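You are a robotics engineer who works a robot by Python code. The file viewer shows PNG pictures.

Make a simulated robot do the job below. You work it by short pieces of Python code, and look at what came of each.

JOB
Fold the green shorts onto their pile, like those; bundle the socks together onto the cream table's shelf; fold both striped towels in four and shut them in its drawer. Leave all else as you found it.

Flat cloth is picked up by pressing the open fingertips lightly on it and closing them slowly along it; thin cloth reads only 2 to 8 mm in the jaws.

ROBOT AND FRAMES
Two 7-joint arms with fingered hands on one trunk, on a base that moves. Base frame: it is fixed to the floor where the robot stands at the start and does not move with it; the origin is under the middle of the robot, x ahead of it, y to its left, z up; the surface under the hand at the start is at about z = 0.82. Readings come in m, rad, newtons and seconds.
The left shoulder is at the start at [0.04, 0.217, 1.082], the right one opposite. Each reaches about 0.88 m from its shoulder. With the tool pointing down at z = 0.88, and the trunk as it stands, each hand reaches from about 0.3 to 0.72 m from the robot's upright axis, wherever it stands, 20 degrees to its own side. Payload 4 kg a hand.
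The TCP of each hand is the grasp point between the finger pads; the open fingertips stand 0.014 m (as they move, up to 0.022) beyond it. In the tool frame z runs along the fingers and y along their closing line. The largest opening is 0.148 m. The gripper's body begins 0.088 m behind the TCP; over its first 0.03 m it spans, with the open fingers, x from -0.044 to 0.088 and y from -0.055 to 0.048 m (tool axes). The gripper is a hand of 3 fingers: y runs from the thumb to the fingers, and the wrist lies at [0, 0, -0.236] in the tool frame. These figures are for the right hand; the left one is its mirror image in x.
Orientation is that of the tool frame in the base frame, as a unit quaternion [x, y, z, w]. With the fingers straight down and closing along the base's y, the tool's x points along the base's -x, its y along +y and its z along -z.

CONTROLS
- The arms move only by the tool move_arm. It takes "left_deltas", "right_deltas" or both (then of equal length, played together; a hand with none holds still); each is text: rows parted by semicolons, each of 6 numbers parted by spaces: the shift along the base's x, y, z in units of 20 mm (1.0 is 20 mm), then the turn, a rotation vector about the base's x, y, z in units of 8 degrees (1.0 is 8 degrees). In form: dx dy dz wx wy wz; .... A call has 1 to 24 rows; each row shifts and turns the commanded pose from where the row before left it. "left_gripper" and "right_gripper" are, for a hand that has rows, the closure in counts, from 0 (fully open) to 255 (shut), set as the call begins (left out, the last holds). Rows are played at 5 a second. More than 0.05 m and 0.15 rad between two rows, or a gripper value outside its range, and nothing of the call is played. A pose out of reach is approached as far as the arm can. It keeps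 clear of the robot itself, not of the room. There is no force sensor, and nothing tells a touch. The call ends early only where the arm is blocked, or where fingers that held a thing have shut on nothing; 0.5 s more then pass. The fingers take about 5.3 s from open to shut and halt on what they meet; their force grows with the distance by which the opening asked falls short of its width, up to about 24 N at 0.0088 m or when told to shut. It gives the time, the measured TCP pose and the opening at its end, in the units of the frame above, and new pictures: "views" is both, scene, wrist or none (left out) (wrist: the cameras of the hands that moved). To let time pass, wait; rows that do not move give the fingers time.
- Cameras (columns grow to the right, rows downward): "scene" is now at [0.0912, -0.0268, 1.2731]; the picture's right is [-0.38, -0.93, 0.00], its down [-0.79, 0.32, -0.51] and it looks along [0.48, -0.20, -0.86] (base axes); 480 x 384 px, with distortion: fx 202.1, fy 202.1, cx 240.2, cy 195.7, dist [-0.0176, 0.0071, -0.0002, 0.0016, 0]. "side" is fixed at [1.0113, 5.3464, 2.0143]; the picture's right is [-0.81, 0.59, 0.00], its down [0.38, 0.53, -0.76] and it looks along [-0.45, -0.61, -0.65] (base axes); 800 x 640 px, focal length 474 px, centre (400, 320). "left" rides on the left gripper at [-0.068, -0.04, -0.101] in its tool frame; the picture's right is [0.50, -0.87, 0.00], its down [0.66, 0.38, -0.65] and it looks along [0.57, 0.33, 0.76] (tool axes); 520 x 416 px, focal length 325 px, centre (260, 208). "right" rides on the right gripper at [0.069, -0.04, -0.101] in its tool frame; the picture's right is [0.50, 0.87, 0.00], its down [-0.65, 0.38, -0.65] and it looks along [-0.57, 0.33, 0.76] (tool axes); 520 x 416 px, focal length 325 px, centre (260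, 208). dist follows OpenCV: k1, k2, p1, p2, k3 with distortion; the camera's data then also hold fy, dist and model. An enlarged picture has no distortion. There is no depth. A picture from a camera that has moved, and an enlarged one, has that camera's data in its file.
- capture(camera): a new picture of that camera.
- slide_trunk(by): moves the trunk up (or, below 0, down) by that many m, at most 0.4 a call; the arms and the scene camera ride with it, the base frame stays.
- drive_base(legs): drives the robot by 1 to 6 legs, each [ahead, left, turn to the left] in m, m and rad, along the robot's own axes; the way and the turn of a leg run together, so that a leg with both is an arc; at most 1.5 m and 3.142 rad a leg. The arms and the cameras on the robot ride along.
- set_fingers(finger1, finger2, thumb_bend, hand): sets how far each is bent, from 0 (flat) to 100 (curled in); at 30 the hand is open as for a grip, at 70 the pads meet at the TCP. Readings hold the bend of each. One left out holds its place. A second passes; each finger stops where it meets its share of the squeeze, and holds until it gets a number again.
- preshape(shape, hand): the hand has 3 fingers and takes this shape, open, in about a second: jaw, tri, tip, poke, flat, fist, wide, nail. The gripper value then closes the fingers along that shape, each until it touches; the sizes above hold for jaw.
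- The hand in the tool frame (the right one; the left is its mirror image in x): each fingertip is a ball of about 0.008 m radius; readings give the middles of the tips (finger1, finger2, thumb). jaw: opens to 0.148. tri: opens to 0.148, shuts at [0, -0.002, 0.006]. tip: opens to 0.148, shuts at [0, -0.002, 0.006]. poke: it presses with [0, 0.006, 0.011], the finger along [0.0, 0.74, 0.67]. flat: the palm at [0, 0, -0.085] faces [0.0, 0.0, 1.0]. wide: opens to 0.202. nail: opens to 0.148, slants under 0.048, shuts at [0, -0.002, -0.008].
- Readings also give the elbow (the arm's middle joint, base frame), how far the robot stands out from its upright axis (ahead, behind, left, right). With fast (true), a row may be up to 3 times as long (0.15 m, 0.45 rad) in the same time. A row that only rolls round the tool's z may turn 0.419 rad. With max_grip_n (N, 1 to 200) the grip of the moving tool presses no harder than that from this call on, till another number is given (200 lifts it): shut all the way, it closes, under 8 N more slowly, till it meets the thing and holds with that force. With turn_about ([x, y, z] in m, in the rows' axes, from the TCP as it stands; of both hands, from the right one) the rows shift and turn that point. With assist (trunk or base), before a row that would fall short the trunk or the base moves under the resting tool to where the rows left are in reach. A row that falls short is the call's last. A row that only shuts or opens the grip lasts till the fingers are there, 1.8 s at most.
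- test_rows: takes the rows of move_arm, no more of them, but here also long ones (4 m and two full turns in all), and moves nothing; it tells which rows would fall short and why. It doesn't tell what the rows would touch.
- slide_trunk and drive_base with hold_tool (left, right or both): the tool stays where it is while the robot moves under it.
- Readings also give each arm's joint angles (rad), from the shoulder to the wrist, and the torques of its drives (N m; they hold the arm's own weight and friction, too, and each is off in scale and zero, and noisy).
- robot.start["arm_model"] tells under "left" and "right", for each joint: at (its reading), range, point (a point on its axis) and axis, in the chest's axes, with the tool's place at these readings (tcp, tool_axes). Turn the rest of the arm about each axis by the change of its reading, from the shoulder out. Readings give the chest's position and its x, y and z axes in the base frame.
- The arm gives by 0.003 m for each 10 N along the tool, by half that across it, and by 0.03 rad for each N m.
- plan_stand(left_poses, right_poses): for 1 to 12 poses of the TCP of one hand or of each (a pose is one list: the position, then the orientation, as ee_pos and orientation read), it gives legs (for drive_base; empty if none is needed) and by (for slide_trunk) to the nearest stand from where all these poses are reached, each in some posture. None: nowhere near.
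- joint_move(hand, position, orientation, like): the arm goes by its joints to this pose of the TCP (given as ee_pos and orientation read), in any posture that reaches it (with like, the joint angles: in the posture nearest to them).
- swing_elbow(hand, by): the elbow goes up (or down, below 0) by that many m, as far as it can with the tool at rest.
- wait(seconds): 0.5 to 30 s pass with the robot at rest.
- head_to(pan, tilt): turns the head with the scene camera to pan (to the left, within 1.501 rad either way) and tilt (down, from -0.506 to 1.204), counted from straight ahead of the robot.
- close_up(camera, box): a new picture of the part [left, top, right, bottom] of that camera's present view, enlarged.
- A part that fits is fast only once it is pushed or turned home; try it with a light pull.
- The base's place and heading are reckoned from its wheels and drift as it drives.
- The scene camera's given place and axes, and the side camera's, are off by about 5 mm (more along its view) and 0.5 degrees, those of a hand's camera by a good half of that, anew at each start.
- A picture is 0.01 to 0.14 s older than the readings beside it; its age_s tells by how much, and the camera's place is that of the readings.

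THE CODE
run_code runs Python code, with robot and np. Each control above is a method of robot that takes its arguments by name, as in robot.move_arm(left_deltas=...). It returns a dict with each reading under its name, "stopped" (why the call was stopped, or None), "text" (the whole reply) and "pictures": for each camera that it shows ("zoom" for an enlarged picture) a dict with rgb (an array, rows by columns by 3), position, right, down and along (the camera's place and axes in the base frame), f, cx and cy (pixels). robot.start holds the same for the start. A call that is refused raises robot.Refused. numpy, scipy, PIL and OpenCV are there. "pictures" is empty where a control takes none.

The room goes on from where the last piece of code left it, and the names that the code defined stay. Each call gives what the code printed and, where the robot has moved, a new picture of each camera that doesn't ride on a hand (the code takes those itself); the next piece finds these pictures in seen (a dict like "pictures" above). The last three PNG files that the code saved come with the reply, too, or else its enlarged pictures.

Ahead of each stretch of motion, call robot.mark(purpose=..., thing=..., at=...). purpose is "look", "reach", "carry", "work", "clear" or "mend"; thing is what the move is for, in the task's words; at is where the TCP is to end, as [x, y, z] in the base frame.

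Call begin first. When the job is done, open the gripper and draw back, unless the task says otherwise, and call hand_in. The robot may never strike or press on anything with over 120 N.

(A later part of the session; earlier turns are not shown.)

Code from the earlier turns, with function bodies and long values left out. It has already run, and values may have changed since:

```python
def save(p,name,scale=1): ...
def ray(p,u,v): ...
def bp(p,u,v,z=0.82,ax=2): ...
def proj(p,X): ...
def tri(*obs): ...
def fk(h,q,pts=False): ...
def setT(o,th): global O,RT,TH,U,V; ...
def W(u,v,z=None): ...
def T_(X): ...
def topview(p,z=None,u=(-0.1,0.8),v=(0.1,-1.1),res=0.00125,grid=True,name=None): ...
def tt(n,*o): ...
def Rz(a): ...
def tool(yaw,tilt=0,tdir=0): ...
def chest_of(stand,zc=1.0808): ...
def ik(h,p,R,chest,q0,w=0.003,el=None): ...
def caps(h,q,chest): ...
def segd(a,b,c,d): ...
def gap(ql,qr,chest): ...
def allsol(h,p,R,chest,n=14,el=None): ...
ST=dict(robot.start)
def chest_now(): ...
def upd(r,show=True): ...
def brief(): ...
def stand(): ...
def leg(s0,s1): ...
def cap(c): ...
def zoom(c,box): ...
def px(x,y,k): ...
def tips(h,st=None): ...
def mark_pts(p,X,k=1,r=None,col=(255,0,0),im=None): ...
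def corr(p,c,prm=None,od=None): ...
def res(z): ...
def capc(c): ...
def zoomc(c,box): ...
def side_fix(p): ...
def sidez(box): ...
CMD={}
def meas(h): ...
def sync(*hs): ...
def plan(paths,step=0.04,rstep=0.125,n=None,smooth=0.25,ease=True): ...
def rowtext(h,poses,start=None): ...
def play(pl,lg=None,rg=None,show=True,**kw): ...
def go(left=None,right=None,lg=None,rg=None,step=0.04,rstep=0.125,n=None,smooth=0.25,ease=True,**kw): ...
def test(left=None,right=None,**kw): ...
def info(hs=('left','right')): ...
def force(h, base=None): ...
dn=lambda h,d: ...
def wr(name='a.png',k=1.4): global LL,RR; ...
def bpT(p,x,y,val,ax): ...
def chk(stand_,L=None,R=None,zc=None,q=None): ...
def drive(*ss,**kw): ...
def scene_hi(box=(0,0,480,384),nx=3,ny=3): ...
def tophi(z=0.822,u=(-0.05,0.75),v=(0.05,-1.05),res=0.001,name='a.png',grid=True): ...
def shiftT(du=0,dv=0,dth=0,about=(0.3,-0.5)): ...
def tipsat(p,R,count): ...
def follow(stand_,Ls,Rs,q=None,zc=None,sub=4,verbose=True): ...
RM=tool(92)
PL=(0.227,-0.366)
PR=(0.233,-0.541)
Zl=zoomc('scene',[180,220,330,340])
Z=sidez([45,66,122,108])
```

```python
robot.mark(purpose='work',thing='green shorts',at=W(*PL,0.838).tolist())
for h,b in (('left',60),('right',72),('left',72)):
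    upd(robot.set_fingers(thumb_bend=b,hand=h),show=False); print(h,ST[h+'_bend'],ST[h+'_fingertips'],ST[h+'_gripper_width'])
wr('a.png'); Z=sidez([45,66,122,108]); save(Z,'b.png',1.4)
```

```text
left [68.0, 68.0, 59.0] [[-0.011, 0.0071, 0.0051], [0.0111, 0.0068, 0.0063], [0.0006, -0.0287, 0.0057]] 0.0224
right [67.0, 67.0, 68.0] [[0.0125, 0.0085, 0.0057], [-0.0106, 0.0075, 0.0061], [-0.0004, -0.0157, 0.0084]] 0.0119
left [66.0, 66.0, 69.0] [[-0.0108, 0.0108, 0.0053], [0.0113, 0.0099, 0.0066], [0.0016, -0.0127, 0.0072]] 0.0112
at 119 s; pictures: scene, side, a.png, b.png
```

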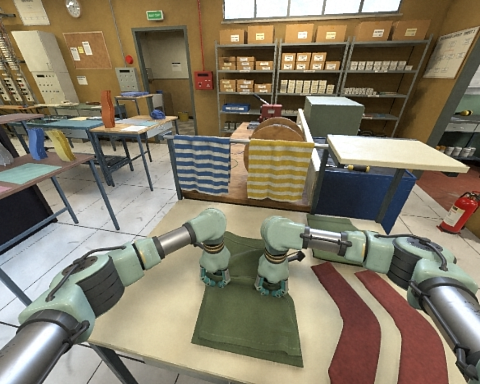

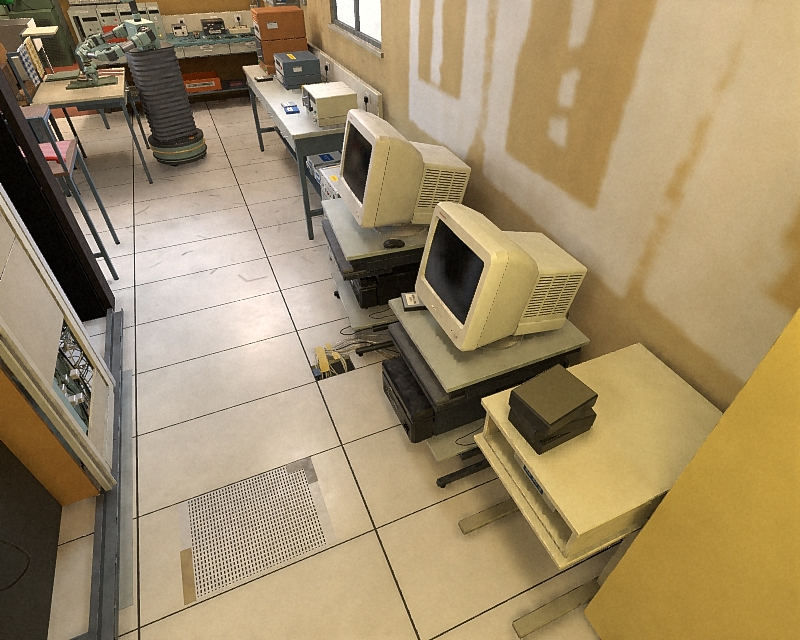

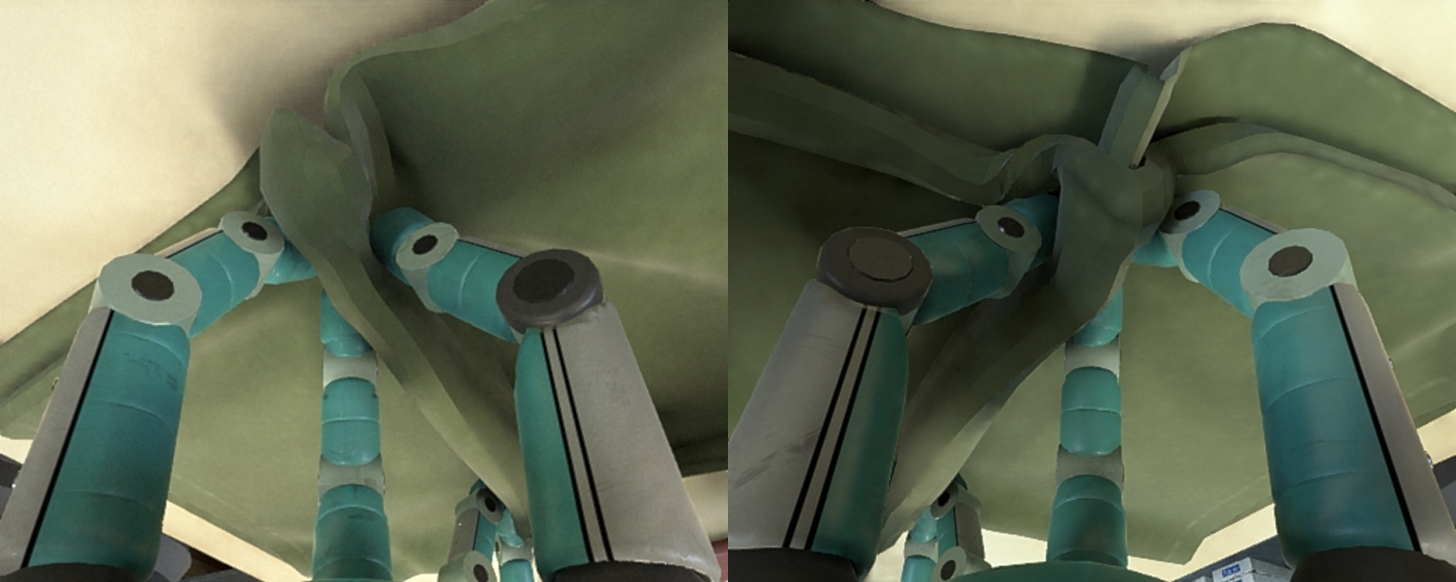

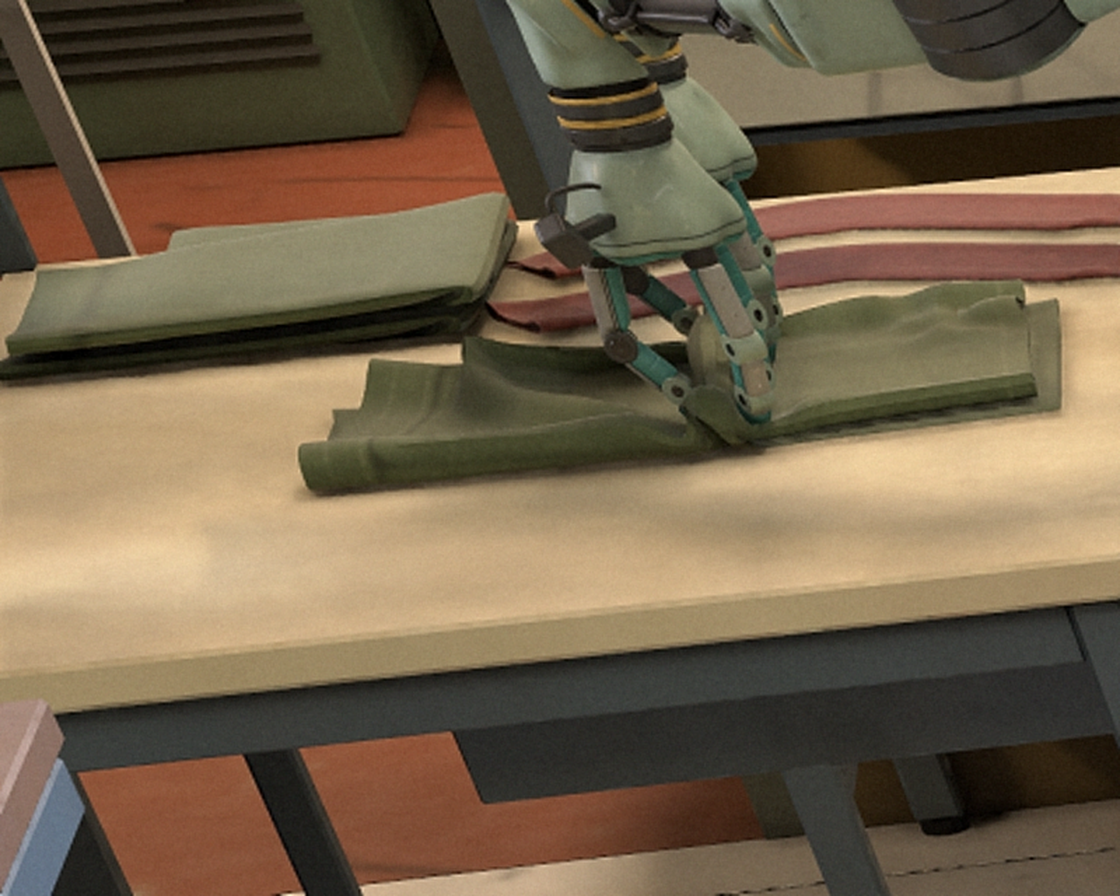

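```python
robot.mark(purpose='carry',thing='green shorts',at=W(*PL,0.95).tolist())
go(left=[dn('left',-0.003)],right=[dn('right',-0.001)],lg=255,rg=255,n=3,ease=False,show=False)
print(ST['left_bend'],ST['right_bend'],ST['left_gripper_width'],ST['right_gripper_width'])
go(left=[(W(0.232,-0.364,0.95),tool(92,8,2))],right=[(W(0.238,-0.542,0.95),tool(92,8,2))],step=0.018)
wr('a.png'); Z=sidez([45,60,122,108]); save(Z,'b.png',1.4)
Zl=zoomc('scene',[170,210,340,346]); save(Zl,'c.png',2)
```

```text
left err mm [ 1.9 -0.9  3.8] deg 0.7 rows 3
right err mm [1.3 0.4 3.6] deg 0.5 rows 3
[71.0, 70.0, 69.0] [71.0, 69.0, 69.0] 0.0048 0.0044
left err mm [ 0.5 -0.6 -0.5] deg 0.3 rows 8
right err mm [ 0.3  0.3 -0.2] deg 0.3 rows 8
L T [ 0.2325 -0.3646  0.9495] z [ 0.14  0.   -0.99] y [-0.99 -0.03 -0.14] w 0.0048 bend [71.0, 70.0, 69.0] q [ 1.46  0.19 -1.4   1.43  1.97 -1.97 -1.6 ]
R T [ 0.2383 -0.5417  0.9498] z [ 0.14  0.01 -0.99] y [-0.99 -0.03 -0.14] w 0.0044 bend [71.0, 69.0, 69.0] q [ 1.51  0.65 -1.5   1.88  2.04 -1.97 -0.96]
stand [-0.295 -0.551 19.693] chest z 1.1901 t 122.4
at 122 s; pictures: scene, side, a.png, b.png, c.png
```

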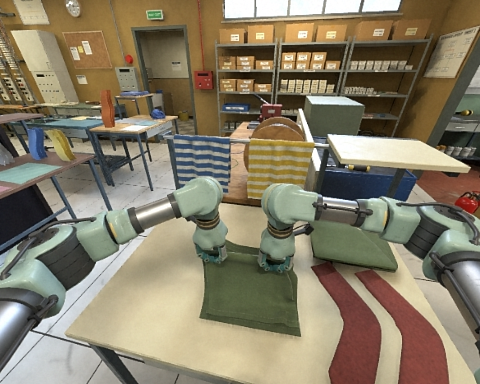

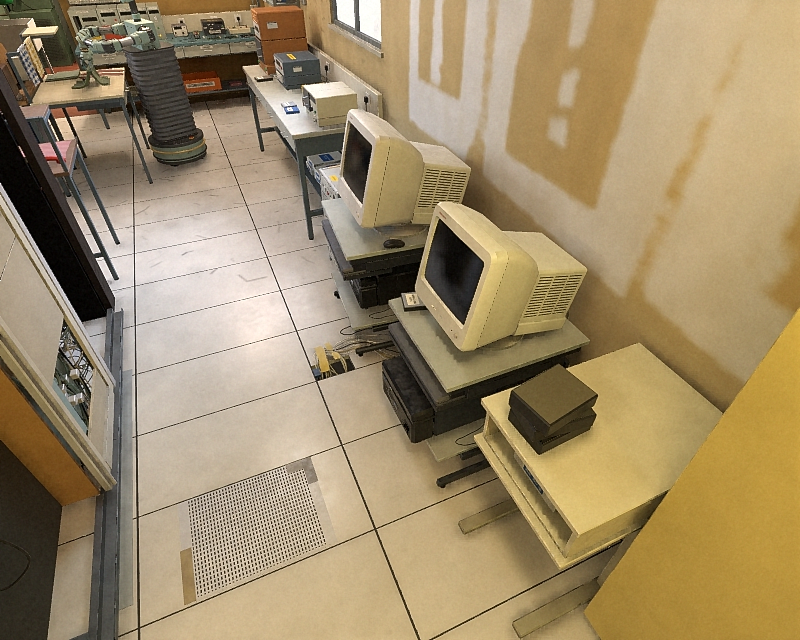

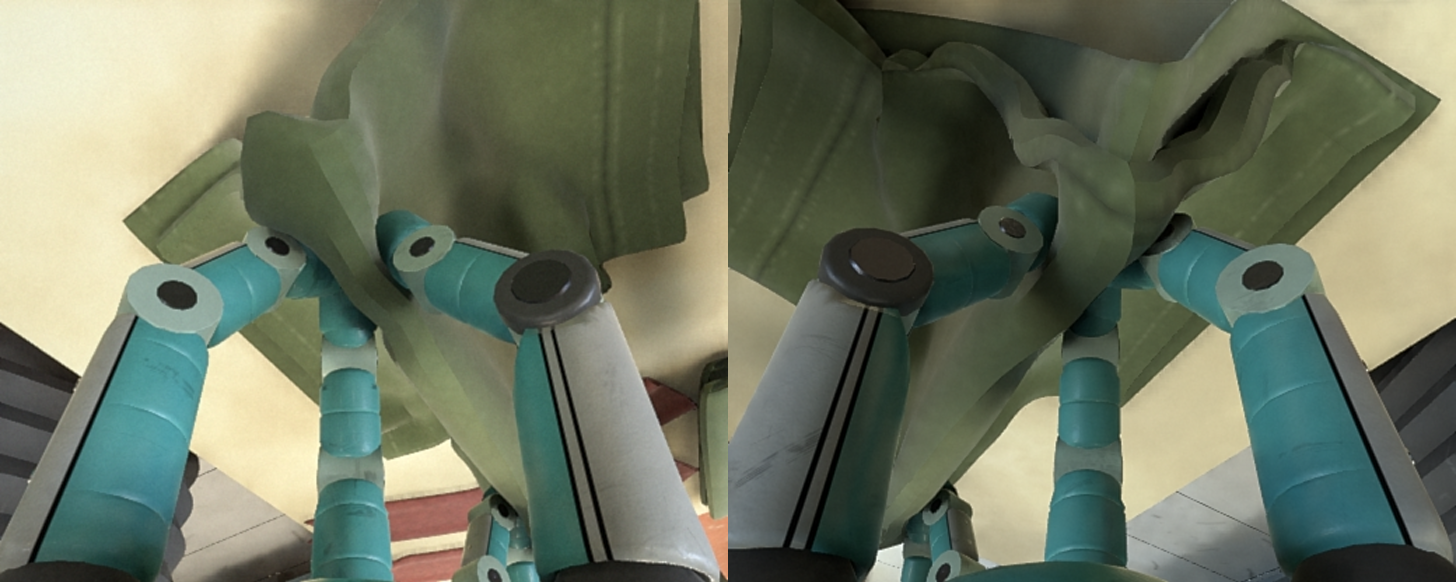

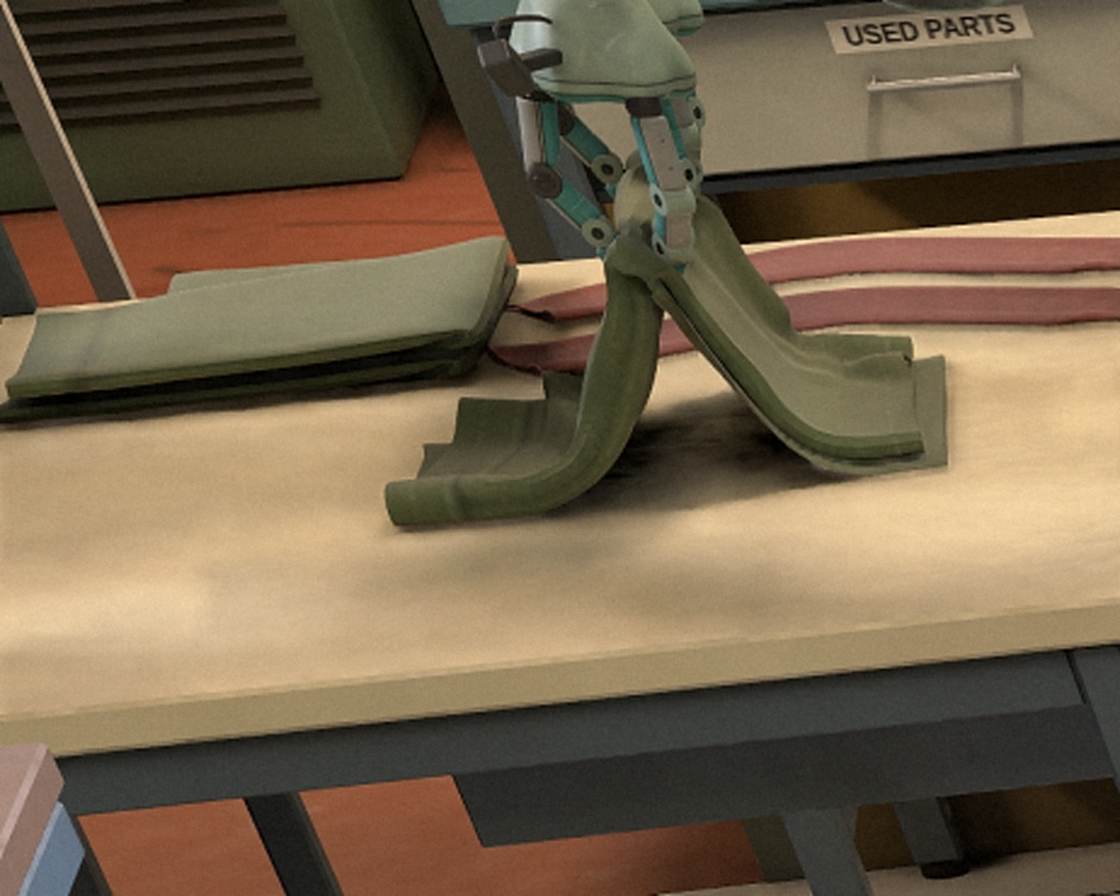

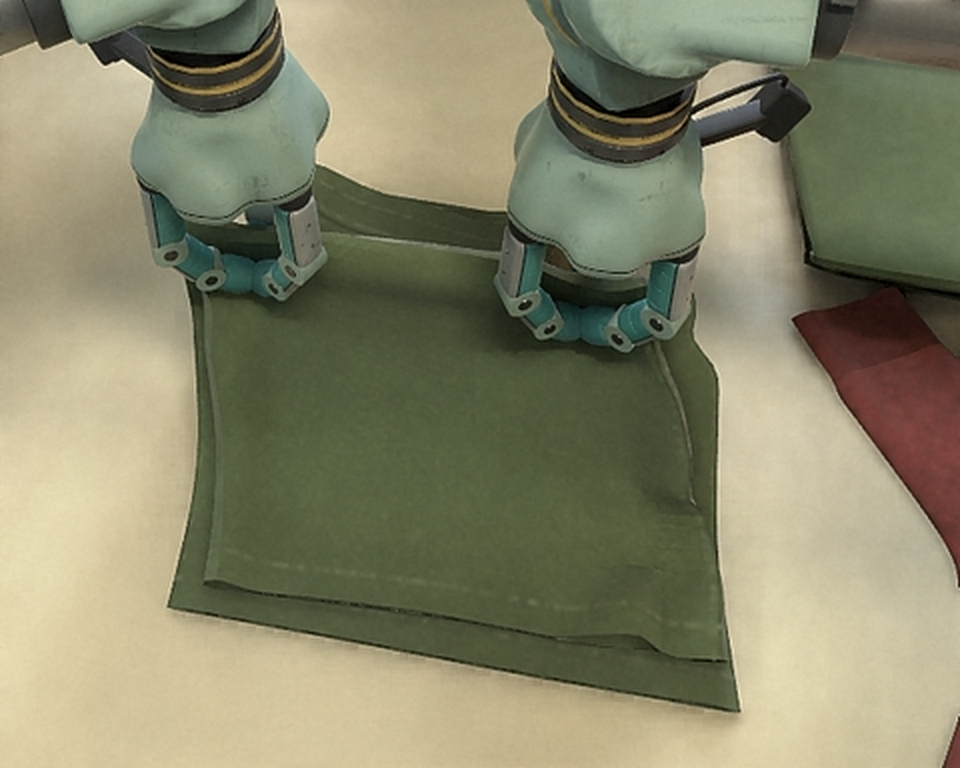

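```python
def rob(ahead,left,z,s=None):
    s=stand() if s is None else s; a=np.radians(s[2])
    return W(s[0]+ahead*np.cos(a)-left*np.sin(a),s[1]+ahead*np.sin(a)+left*np.cos(a),z)
hd=stand()[2]; HW=0.089
Lw=[(W(0.24,-0.362,1.08),tool(92,35,2)),(rob(0.63,HW,1.11),tool(90+hd,78,hd))]
Rw=[(W(0.246,-0.54,1.08),tool(92,35,2)),(rob(0.63,-HW,1.11),tool(90+hd,78,hd))]
test(left=Lw,right=Rw,step=0.02,rstep=0.09)
robot.mark(purpose='carry',thing='green shorts',at=Lw[-1][0].tolist())
go(left=Lw,right=Rw,step=0.02,rstep=0.09,smooth=0.5)
Z=sidez([35,35,125,107]); save(Z,'b.png',1.4); wr('a.png')
```

```text
17 rows: every row is in reach
left fingertips at the last pose, as now bent (base frame): [[0.589, 0.075, 1.103], [0.591, 0.065, 1.102], [0.596, 0.072, 1.12]]
right fingertips at the last pose, as now bent (base frame): [[0.61, -0.108, 1.102], [0.612, -0.098, 1.102], [0.618, -0.105, 1.121]]
left err mm [ 0.4  0.8 -0.4] deg 0.7 rows 16
right err mm [-0.1  1.2 -0.3] deg 0.2 rows 16
L T [ 0.2687 -0.2542  1.1096] z [ 0.92  0.32 -0.21] y [-0.2  -0.06 -0.98] w 0.0044 bend [71.0, 70.0, 69.0] q [ 1.36  0.5  -1.41  2.1   0.7  -1.94 -1.08]
R T [ 0.3282 -0.4213  1.1097] z [ 0.92  0.33 -0.21] y [-0.2  -0.07 -0.98] w 0.0044 bend [72.0, 70.0, 69.0] q [ 1.54  0.51 -1.63  2.1   0.77 -1.93 -0.89]
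stand [-0.295 -0.551 19.693] chest z 1.1899 t 126.1
at 128 s; pictures: scene, side, b.png, a.png
```

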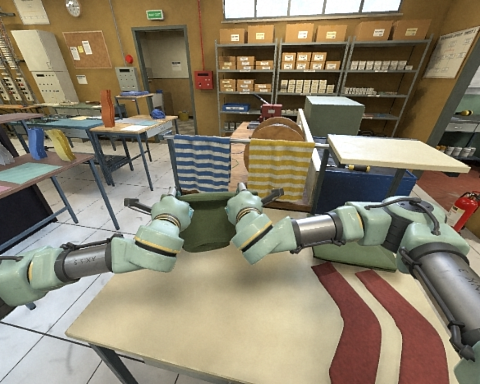

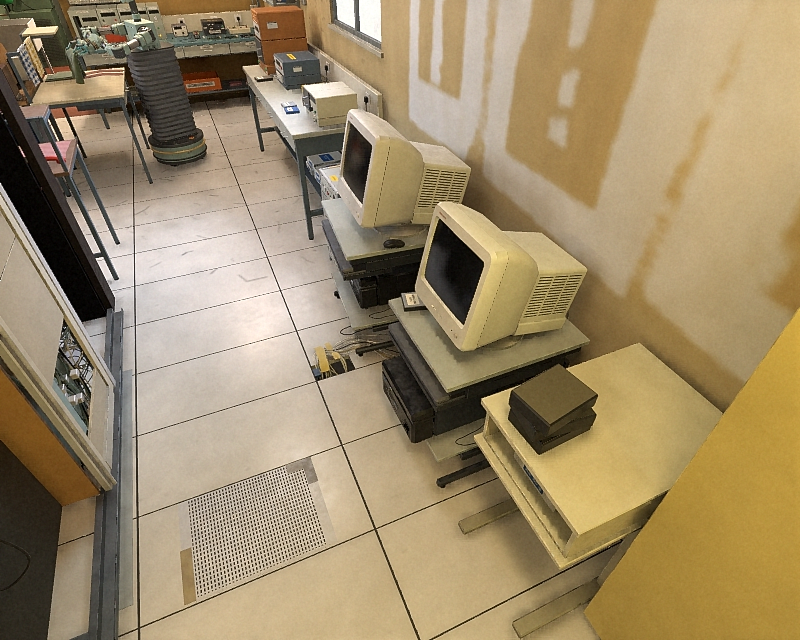

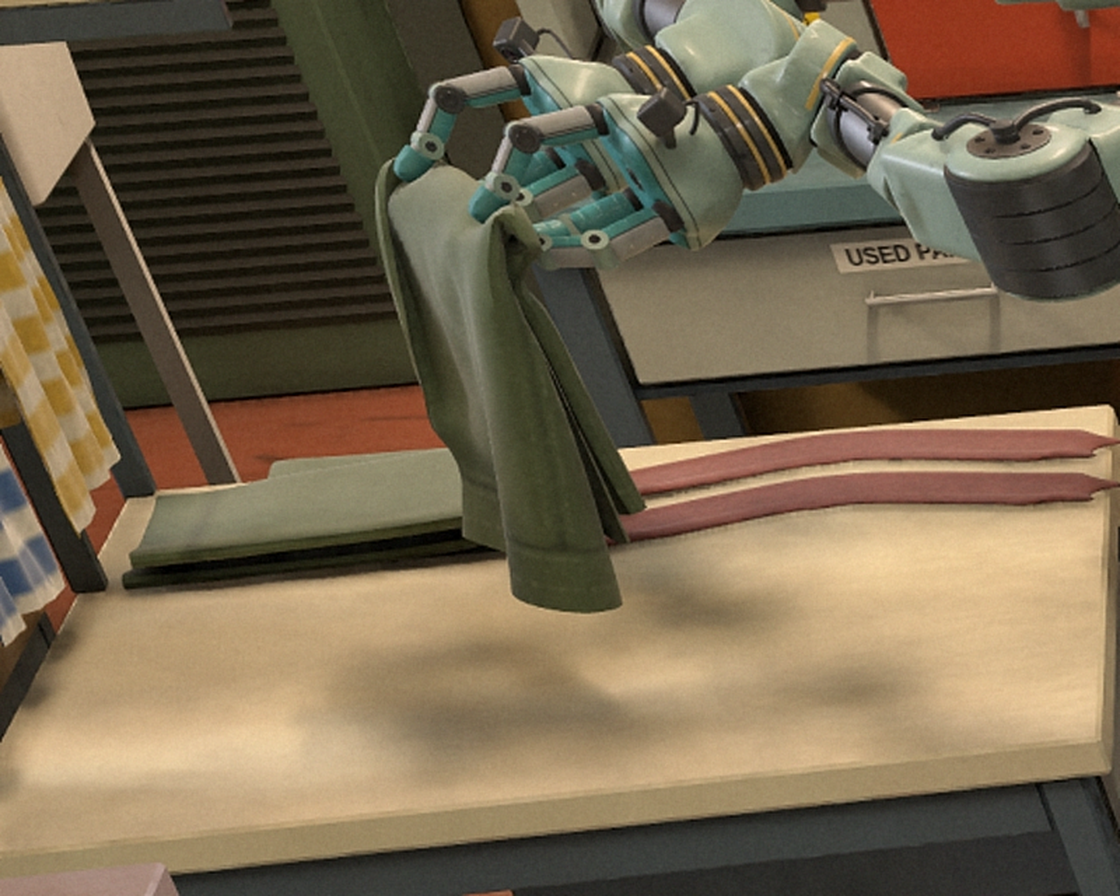

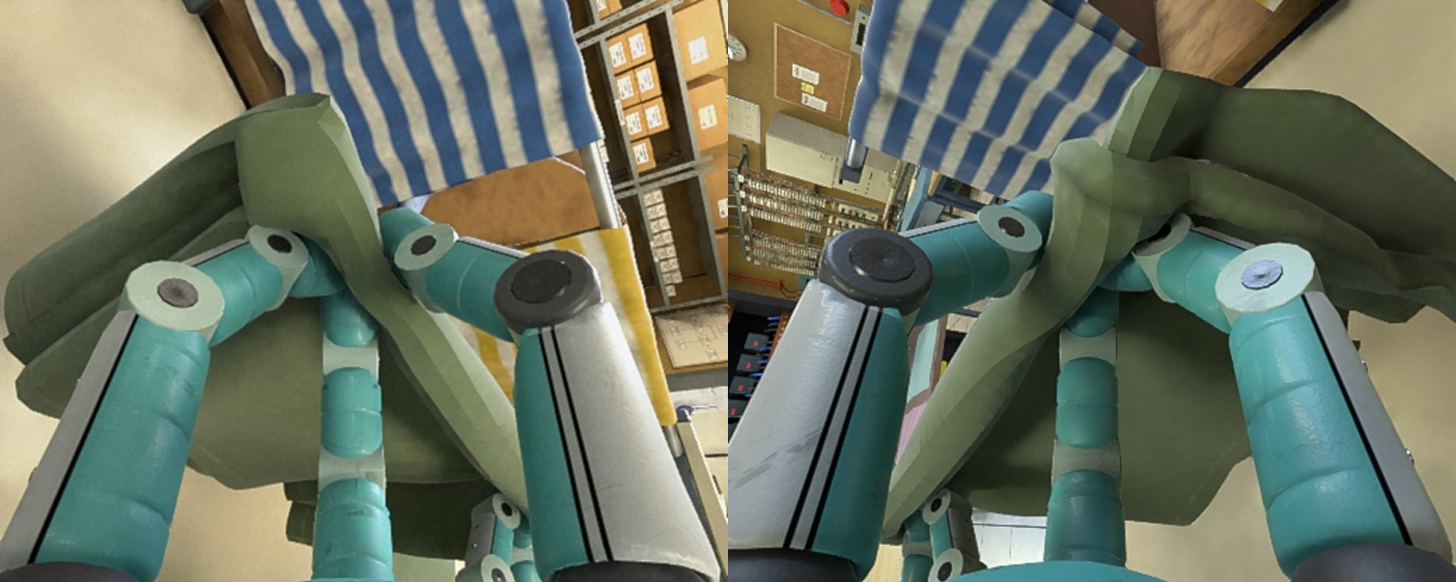

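```python
print('waist end',bpT(Z,*px(600,610,1.4),-0.205,1),'far',bpT(Z,*px(465,540,1.4),-0.39,1),'hem',bpT(Z,*px(645,510,1.4),-0.24,1))
robot.mark(purpose='carry',thing='green shorts',at=W(0.37,-0.735,1.11).tolist())
drive((-0.262,-0.824,0))
tophi(z=0.818,u=(-0.05,0.75),v=(-0.35,-1.15),res=0.001)
Z=sidez([25,20,125,100]); save(Z,'b.png',1.4); wr('c.png')
```

```text
waist end [ 0.2985 -0.205   0.882 ] far [ 0.3915 -0.39    0.8945] hem [ 0.2523 -0.24    0.9339]
L T [ 0.3704 -0.7462  1.1098] z [ 0.98 -0.01 -0.21] y [-0.21  0.   -0.98] w 0.0044 bend [71.0, 70.0, 69.0] q [ 1.36  0.49 -1.41  2.09  0.71 -1.95 -1.08]
R T [ 0.369  -0.9229  1.1096] z [ 0.98 -0.   -0.21] y [-0.21  0.   -0.98] w 0.0044 bend [72.0, 70.0, 69.0] q [ 1.54  0.51 -1.63  2.1   0.78 -1.93 -0.88]
stand [-0.264 -0.831 -0.132] chest z 1.1899 t 131.7
at 134 s; pictures: scene, side, a.png, b.png, c.png
```

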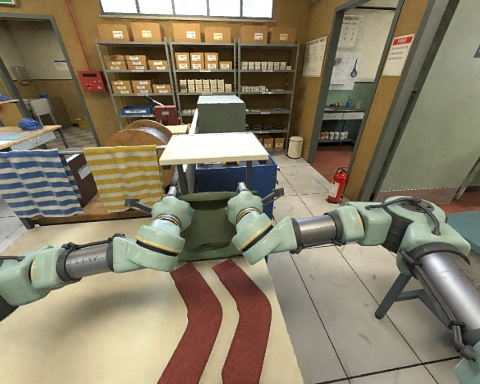

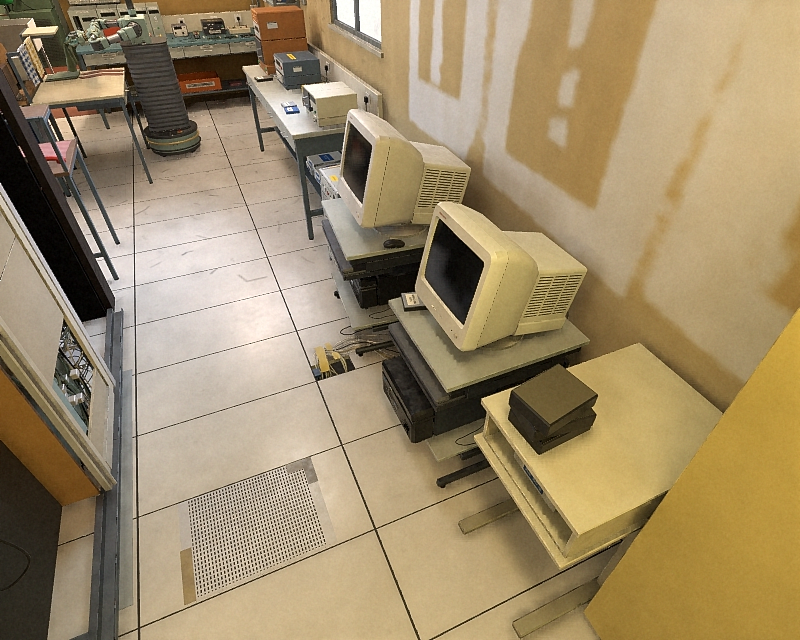

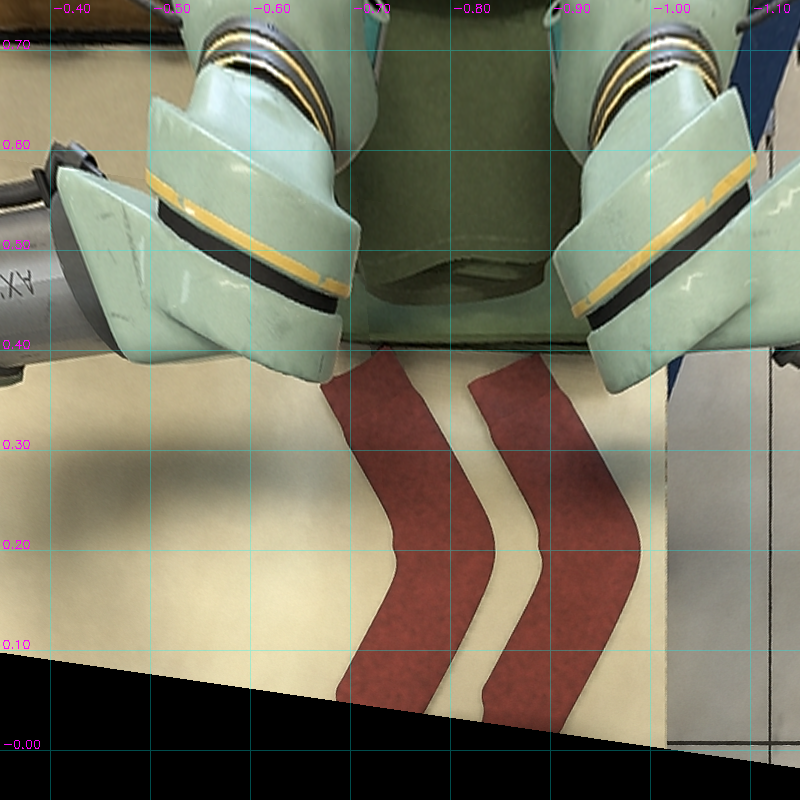

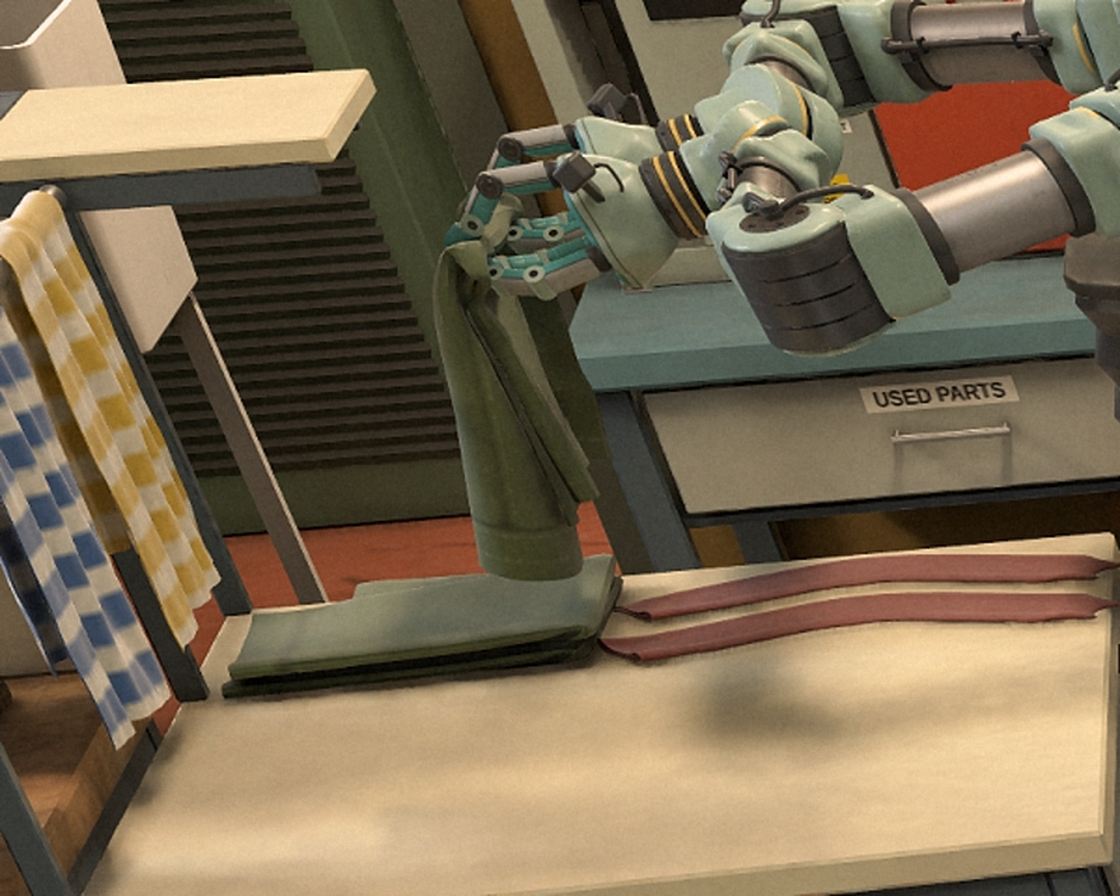

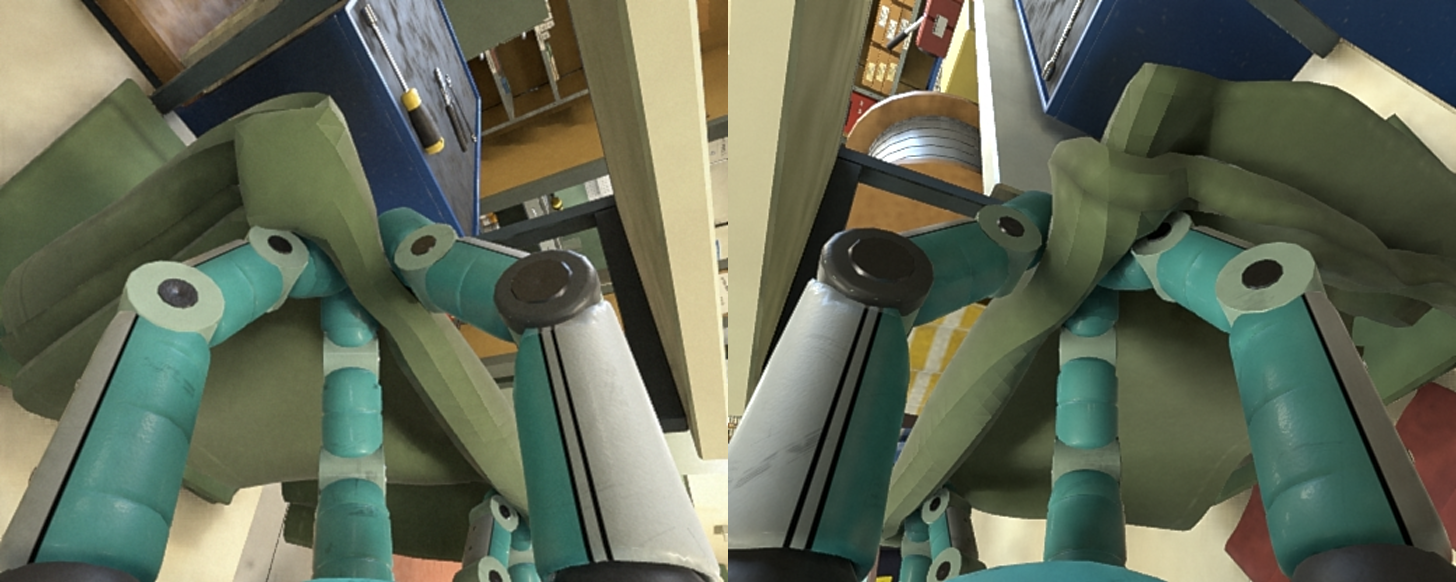

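```python
print('pile far left',T_(bp(LL,*px(129,79,1.4),0.843)),'post foot',T_(bp(LL,*px(160,110,1.4),0.818)), 'hem right',T_(bp(RR,*px(1395-728,115,1.4),0.838)))
print('bracket R bottom',bpT(LL,*px(615,205,1.4),-0.985,1),bpT(LL,*px(683,430,1.4),-0.985,1))
vL,vR=-0.732,-0.909
way=[(0.39,1.09,90),(0.55,1.089,91),(0.628,1.088,91)]
lay=[(0.612,1.03,86),(0.555,0.97,77),(0.465,0.898,64),(0.417,0.876,58)]
f=lambda ws,v:[(W(u,v,z),tool(90,t,0)) for u,z,t in ws]
test(left=f(way+lay,vL),right=f(way+lay,vR),step=0.03,smooth=0.1)
```

```text
pile far left [ 0.6562 -0.6814  0.843 ] post foot [ 0.6893 -0.718   0.818 ] hem right [ 0.5595 -0.9994  0.838 ]
bracket R bottom [ 0.667  -0.985   1.1856] [ 0.4408 -0.985   1.1834]
21 rows: every row is in reach
left fingertips at the last pose, as now bent (base frame): [[0.627, -0.423, 0.869], [0.625, -0.432, 0.868], [0.638, -0.429, 0.883]]
right fingertips at the last pose, as now bent (base frame): [[0.585, -0.601, 0.868], [0.589, -0.593, 0.868], [0.6, -0.602, 0.883]]
at 134 s; pictures: scene, side
```

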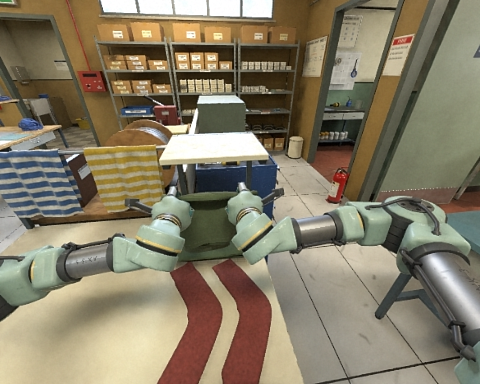

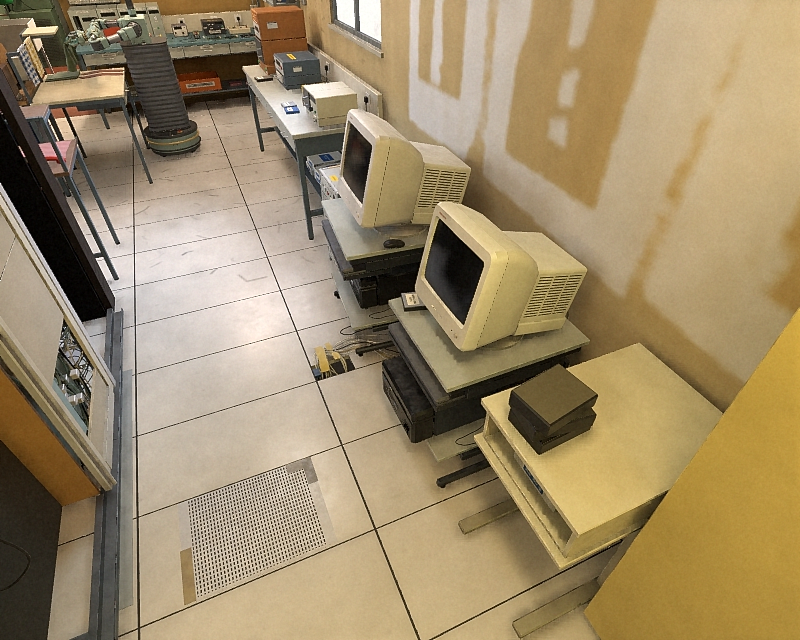

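```python
print('cam top',bpT(Z,*px(575,152,1.4),-0.685,1),'knuckle',bpT(Z,*px(489,171,1.4),-0.746,1),'body',bpT(Z,*px(600,156,1.4),-0.746,1),'bracket',bpT(Z,*px(320,194,1.4),-0.70,1))
robot.mark(purpose='carry',thing='green shorts',at=W(0.628,vL,1.088).tolist())
go(left=f(way[:1]+[(0.50,1.089,91)],vL),right=f(way[:1]+[(0.50,1.089,91)],vR),step=0.02,rstep=0.08)
Z=sidez([20,20,100,84]); save(Z,'b.png',1.4)
```

```text
cam top [ 0.2648 -0.685   1.1868] knuckle [ 0.3383 -0.746   1.1689] body [ 0.2561 -0.746   1.174 ] bracket [ 0.4546 -0.7     1.1681]
left err mm [-0.   0.  -0.4] deg 0.2 rows 9
right err mm [-0.1  0.3 -0.5] deg 0.1 rows 9
L T [ 0.5    -0.732   1.0886] z [ 1.   -0.    0.02] y [ 0.02  0.   -1.  ] w 0.0044 bend [71.0, 70.0, 69.0] q [ 1.4   0.42 -1.63  1.55  0.15 -1.36 -1.03]
R T [ 0.4999 -0.9087  1.0885] z [1.   0.   0.02] y [ 0.02 -0.   -1.  ] w 0.0044 bend [72.0, 70.0, 69.0] q [ 1.53  0.34 -1.84  1.52  0.25 -1.42 -0.85]
stand [-0.264 -0.831 -0.132] chest z 1.1898 t 136.8
at 138 s; pictures: scene, side, b.png
```

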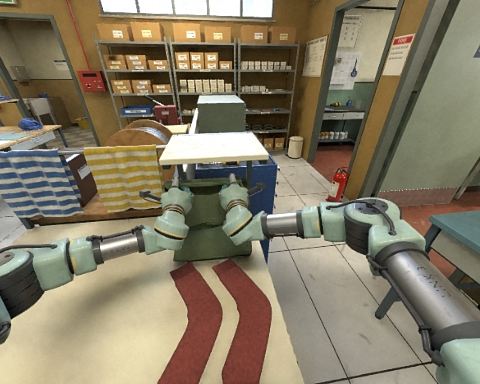

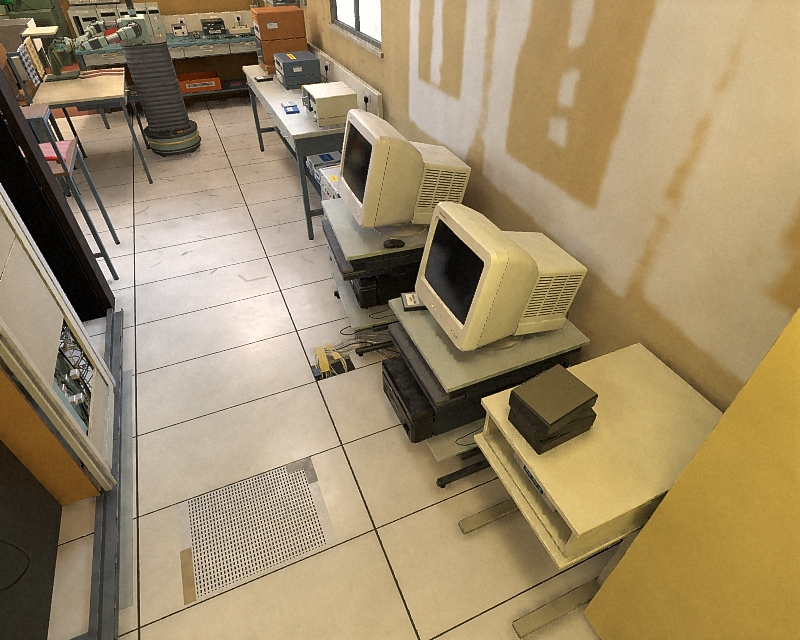

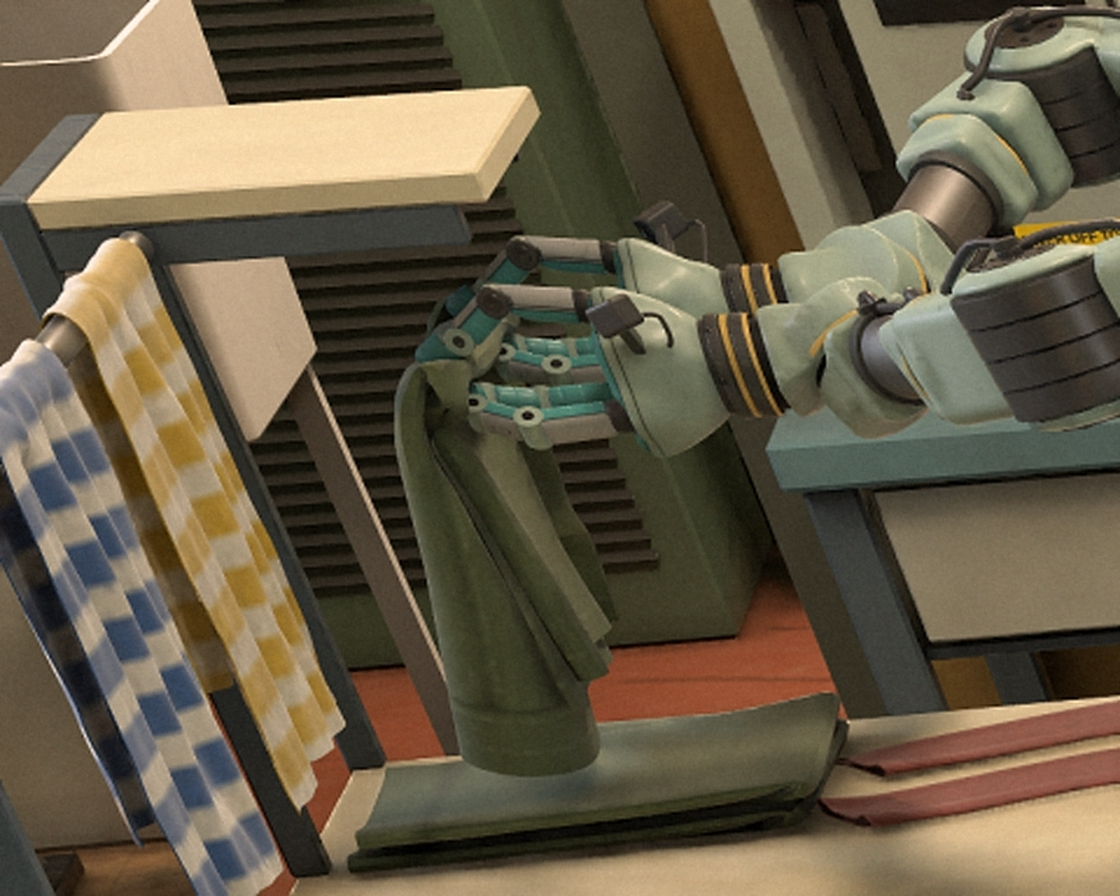

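```python
go(left=f([(0.618,1.088,91)],vL),right=f([(0.618,1.088,91)],vR),step=0.02,show=False)
Z1=sidez([20,20,100,84]); save(Z1,'a.png',1.2)
l1=[(0.60,1.03,86),(0.55,0.975,78)]
go(left=f(l1,vL),right=f(l1,vR),step=0.016,rstep=0.06,smooth=0.4)
Z=sidez([25,35,95,91]); save(Z,'b.png',1.4); wr('c.png')
```

```text
left err mm [-0.8  0.1 -0.1] deg 0.2 rows 7
right err mm [-0.4  0.2 -0.6] deg 0.2 rows 7
left err mm [-0.2  0.2 -0.4] deg 0.2 rows 10
right err mm [-0.3  0.6 -0.1] deg 0.2 rows 10
L T [ 0.5498 -0.7318  0.9746] z [ 0.98 -0.   -0.21] y [-0.21 -0.   -0.98] w 0.0044 bend [71.0, 70.0, 69.0] q [ 1.35  0.29 -1.72  1.16  0.2  -1.03 -1.1 ]
R T [ 0.5497 -0.9084  0.9749] z [ 0.98  0.   -0.21] y [-0.21  0.   -0.98] w 0.0044 bend [72.0, 70.0, 69.0] q [ 1.45  0.21 -1.94  1.13  0.28 -1.05 -0.93]
stand [-0.264 -0.831 -0.132] chest z 1.1898 t 148.5
at 149 s; pictures: scene, side, a.png, b.png, c.png
```

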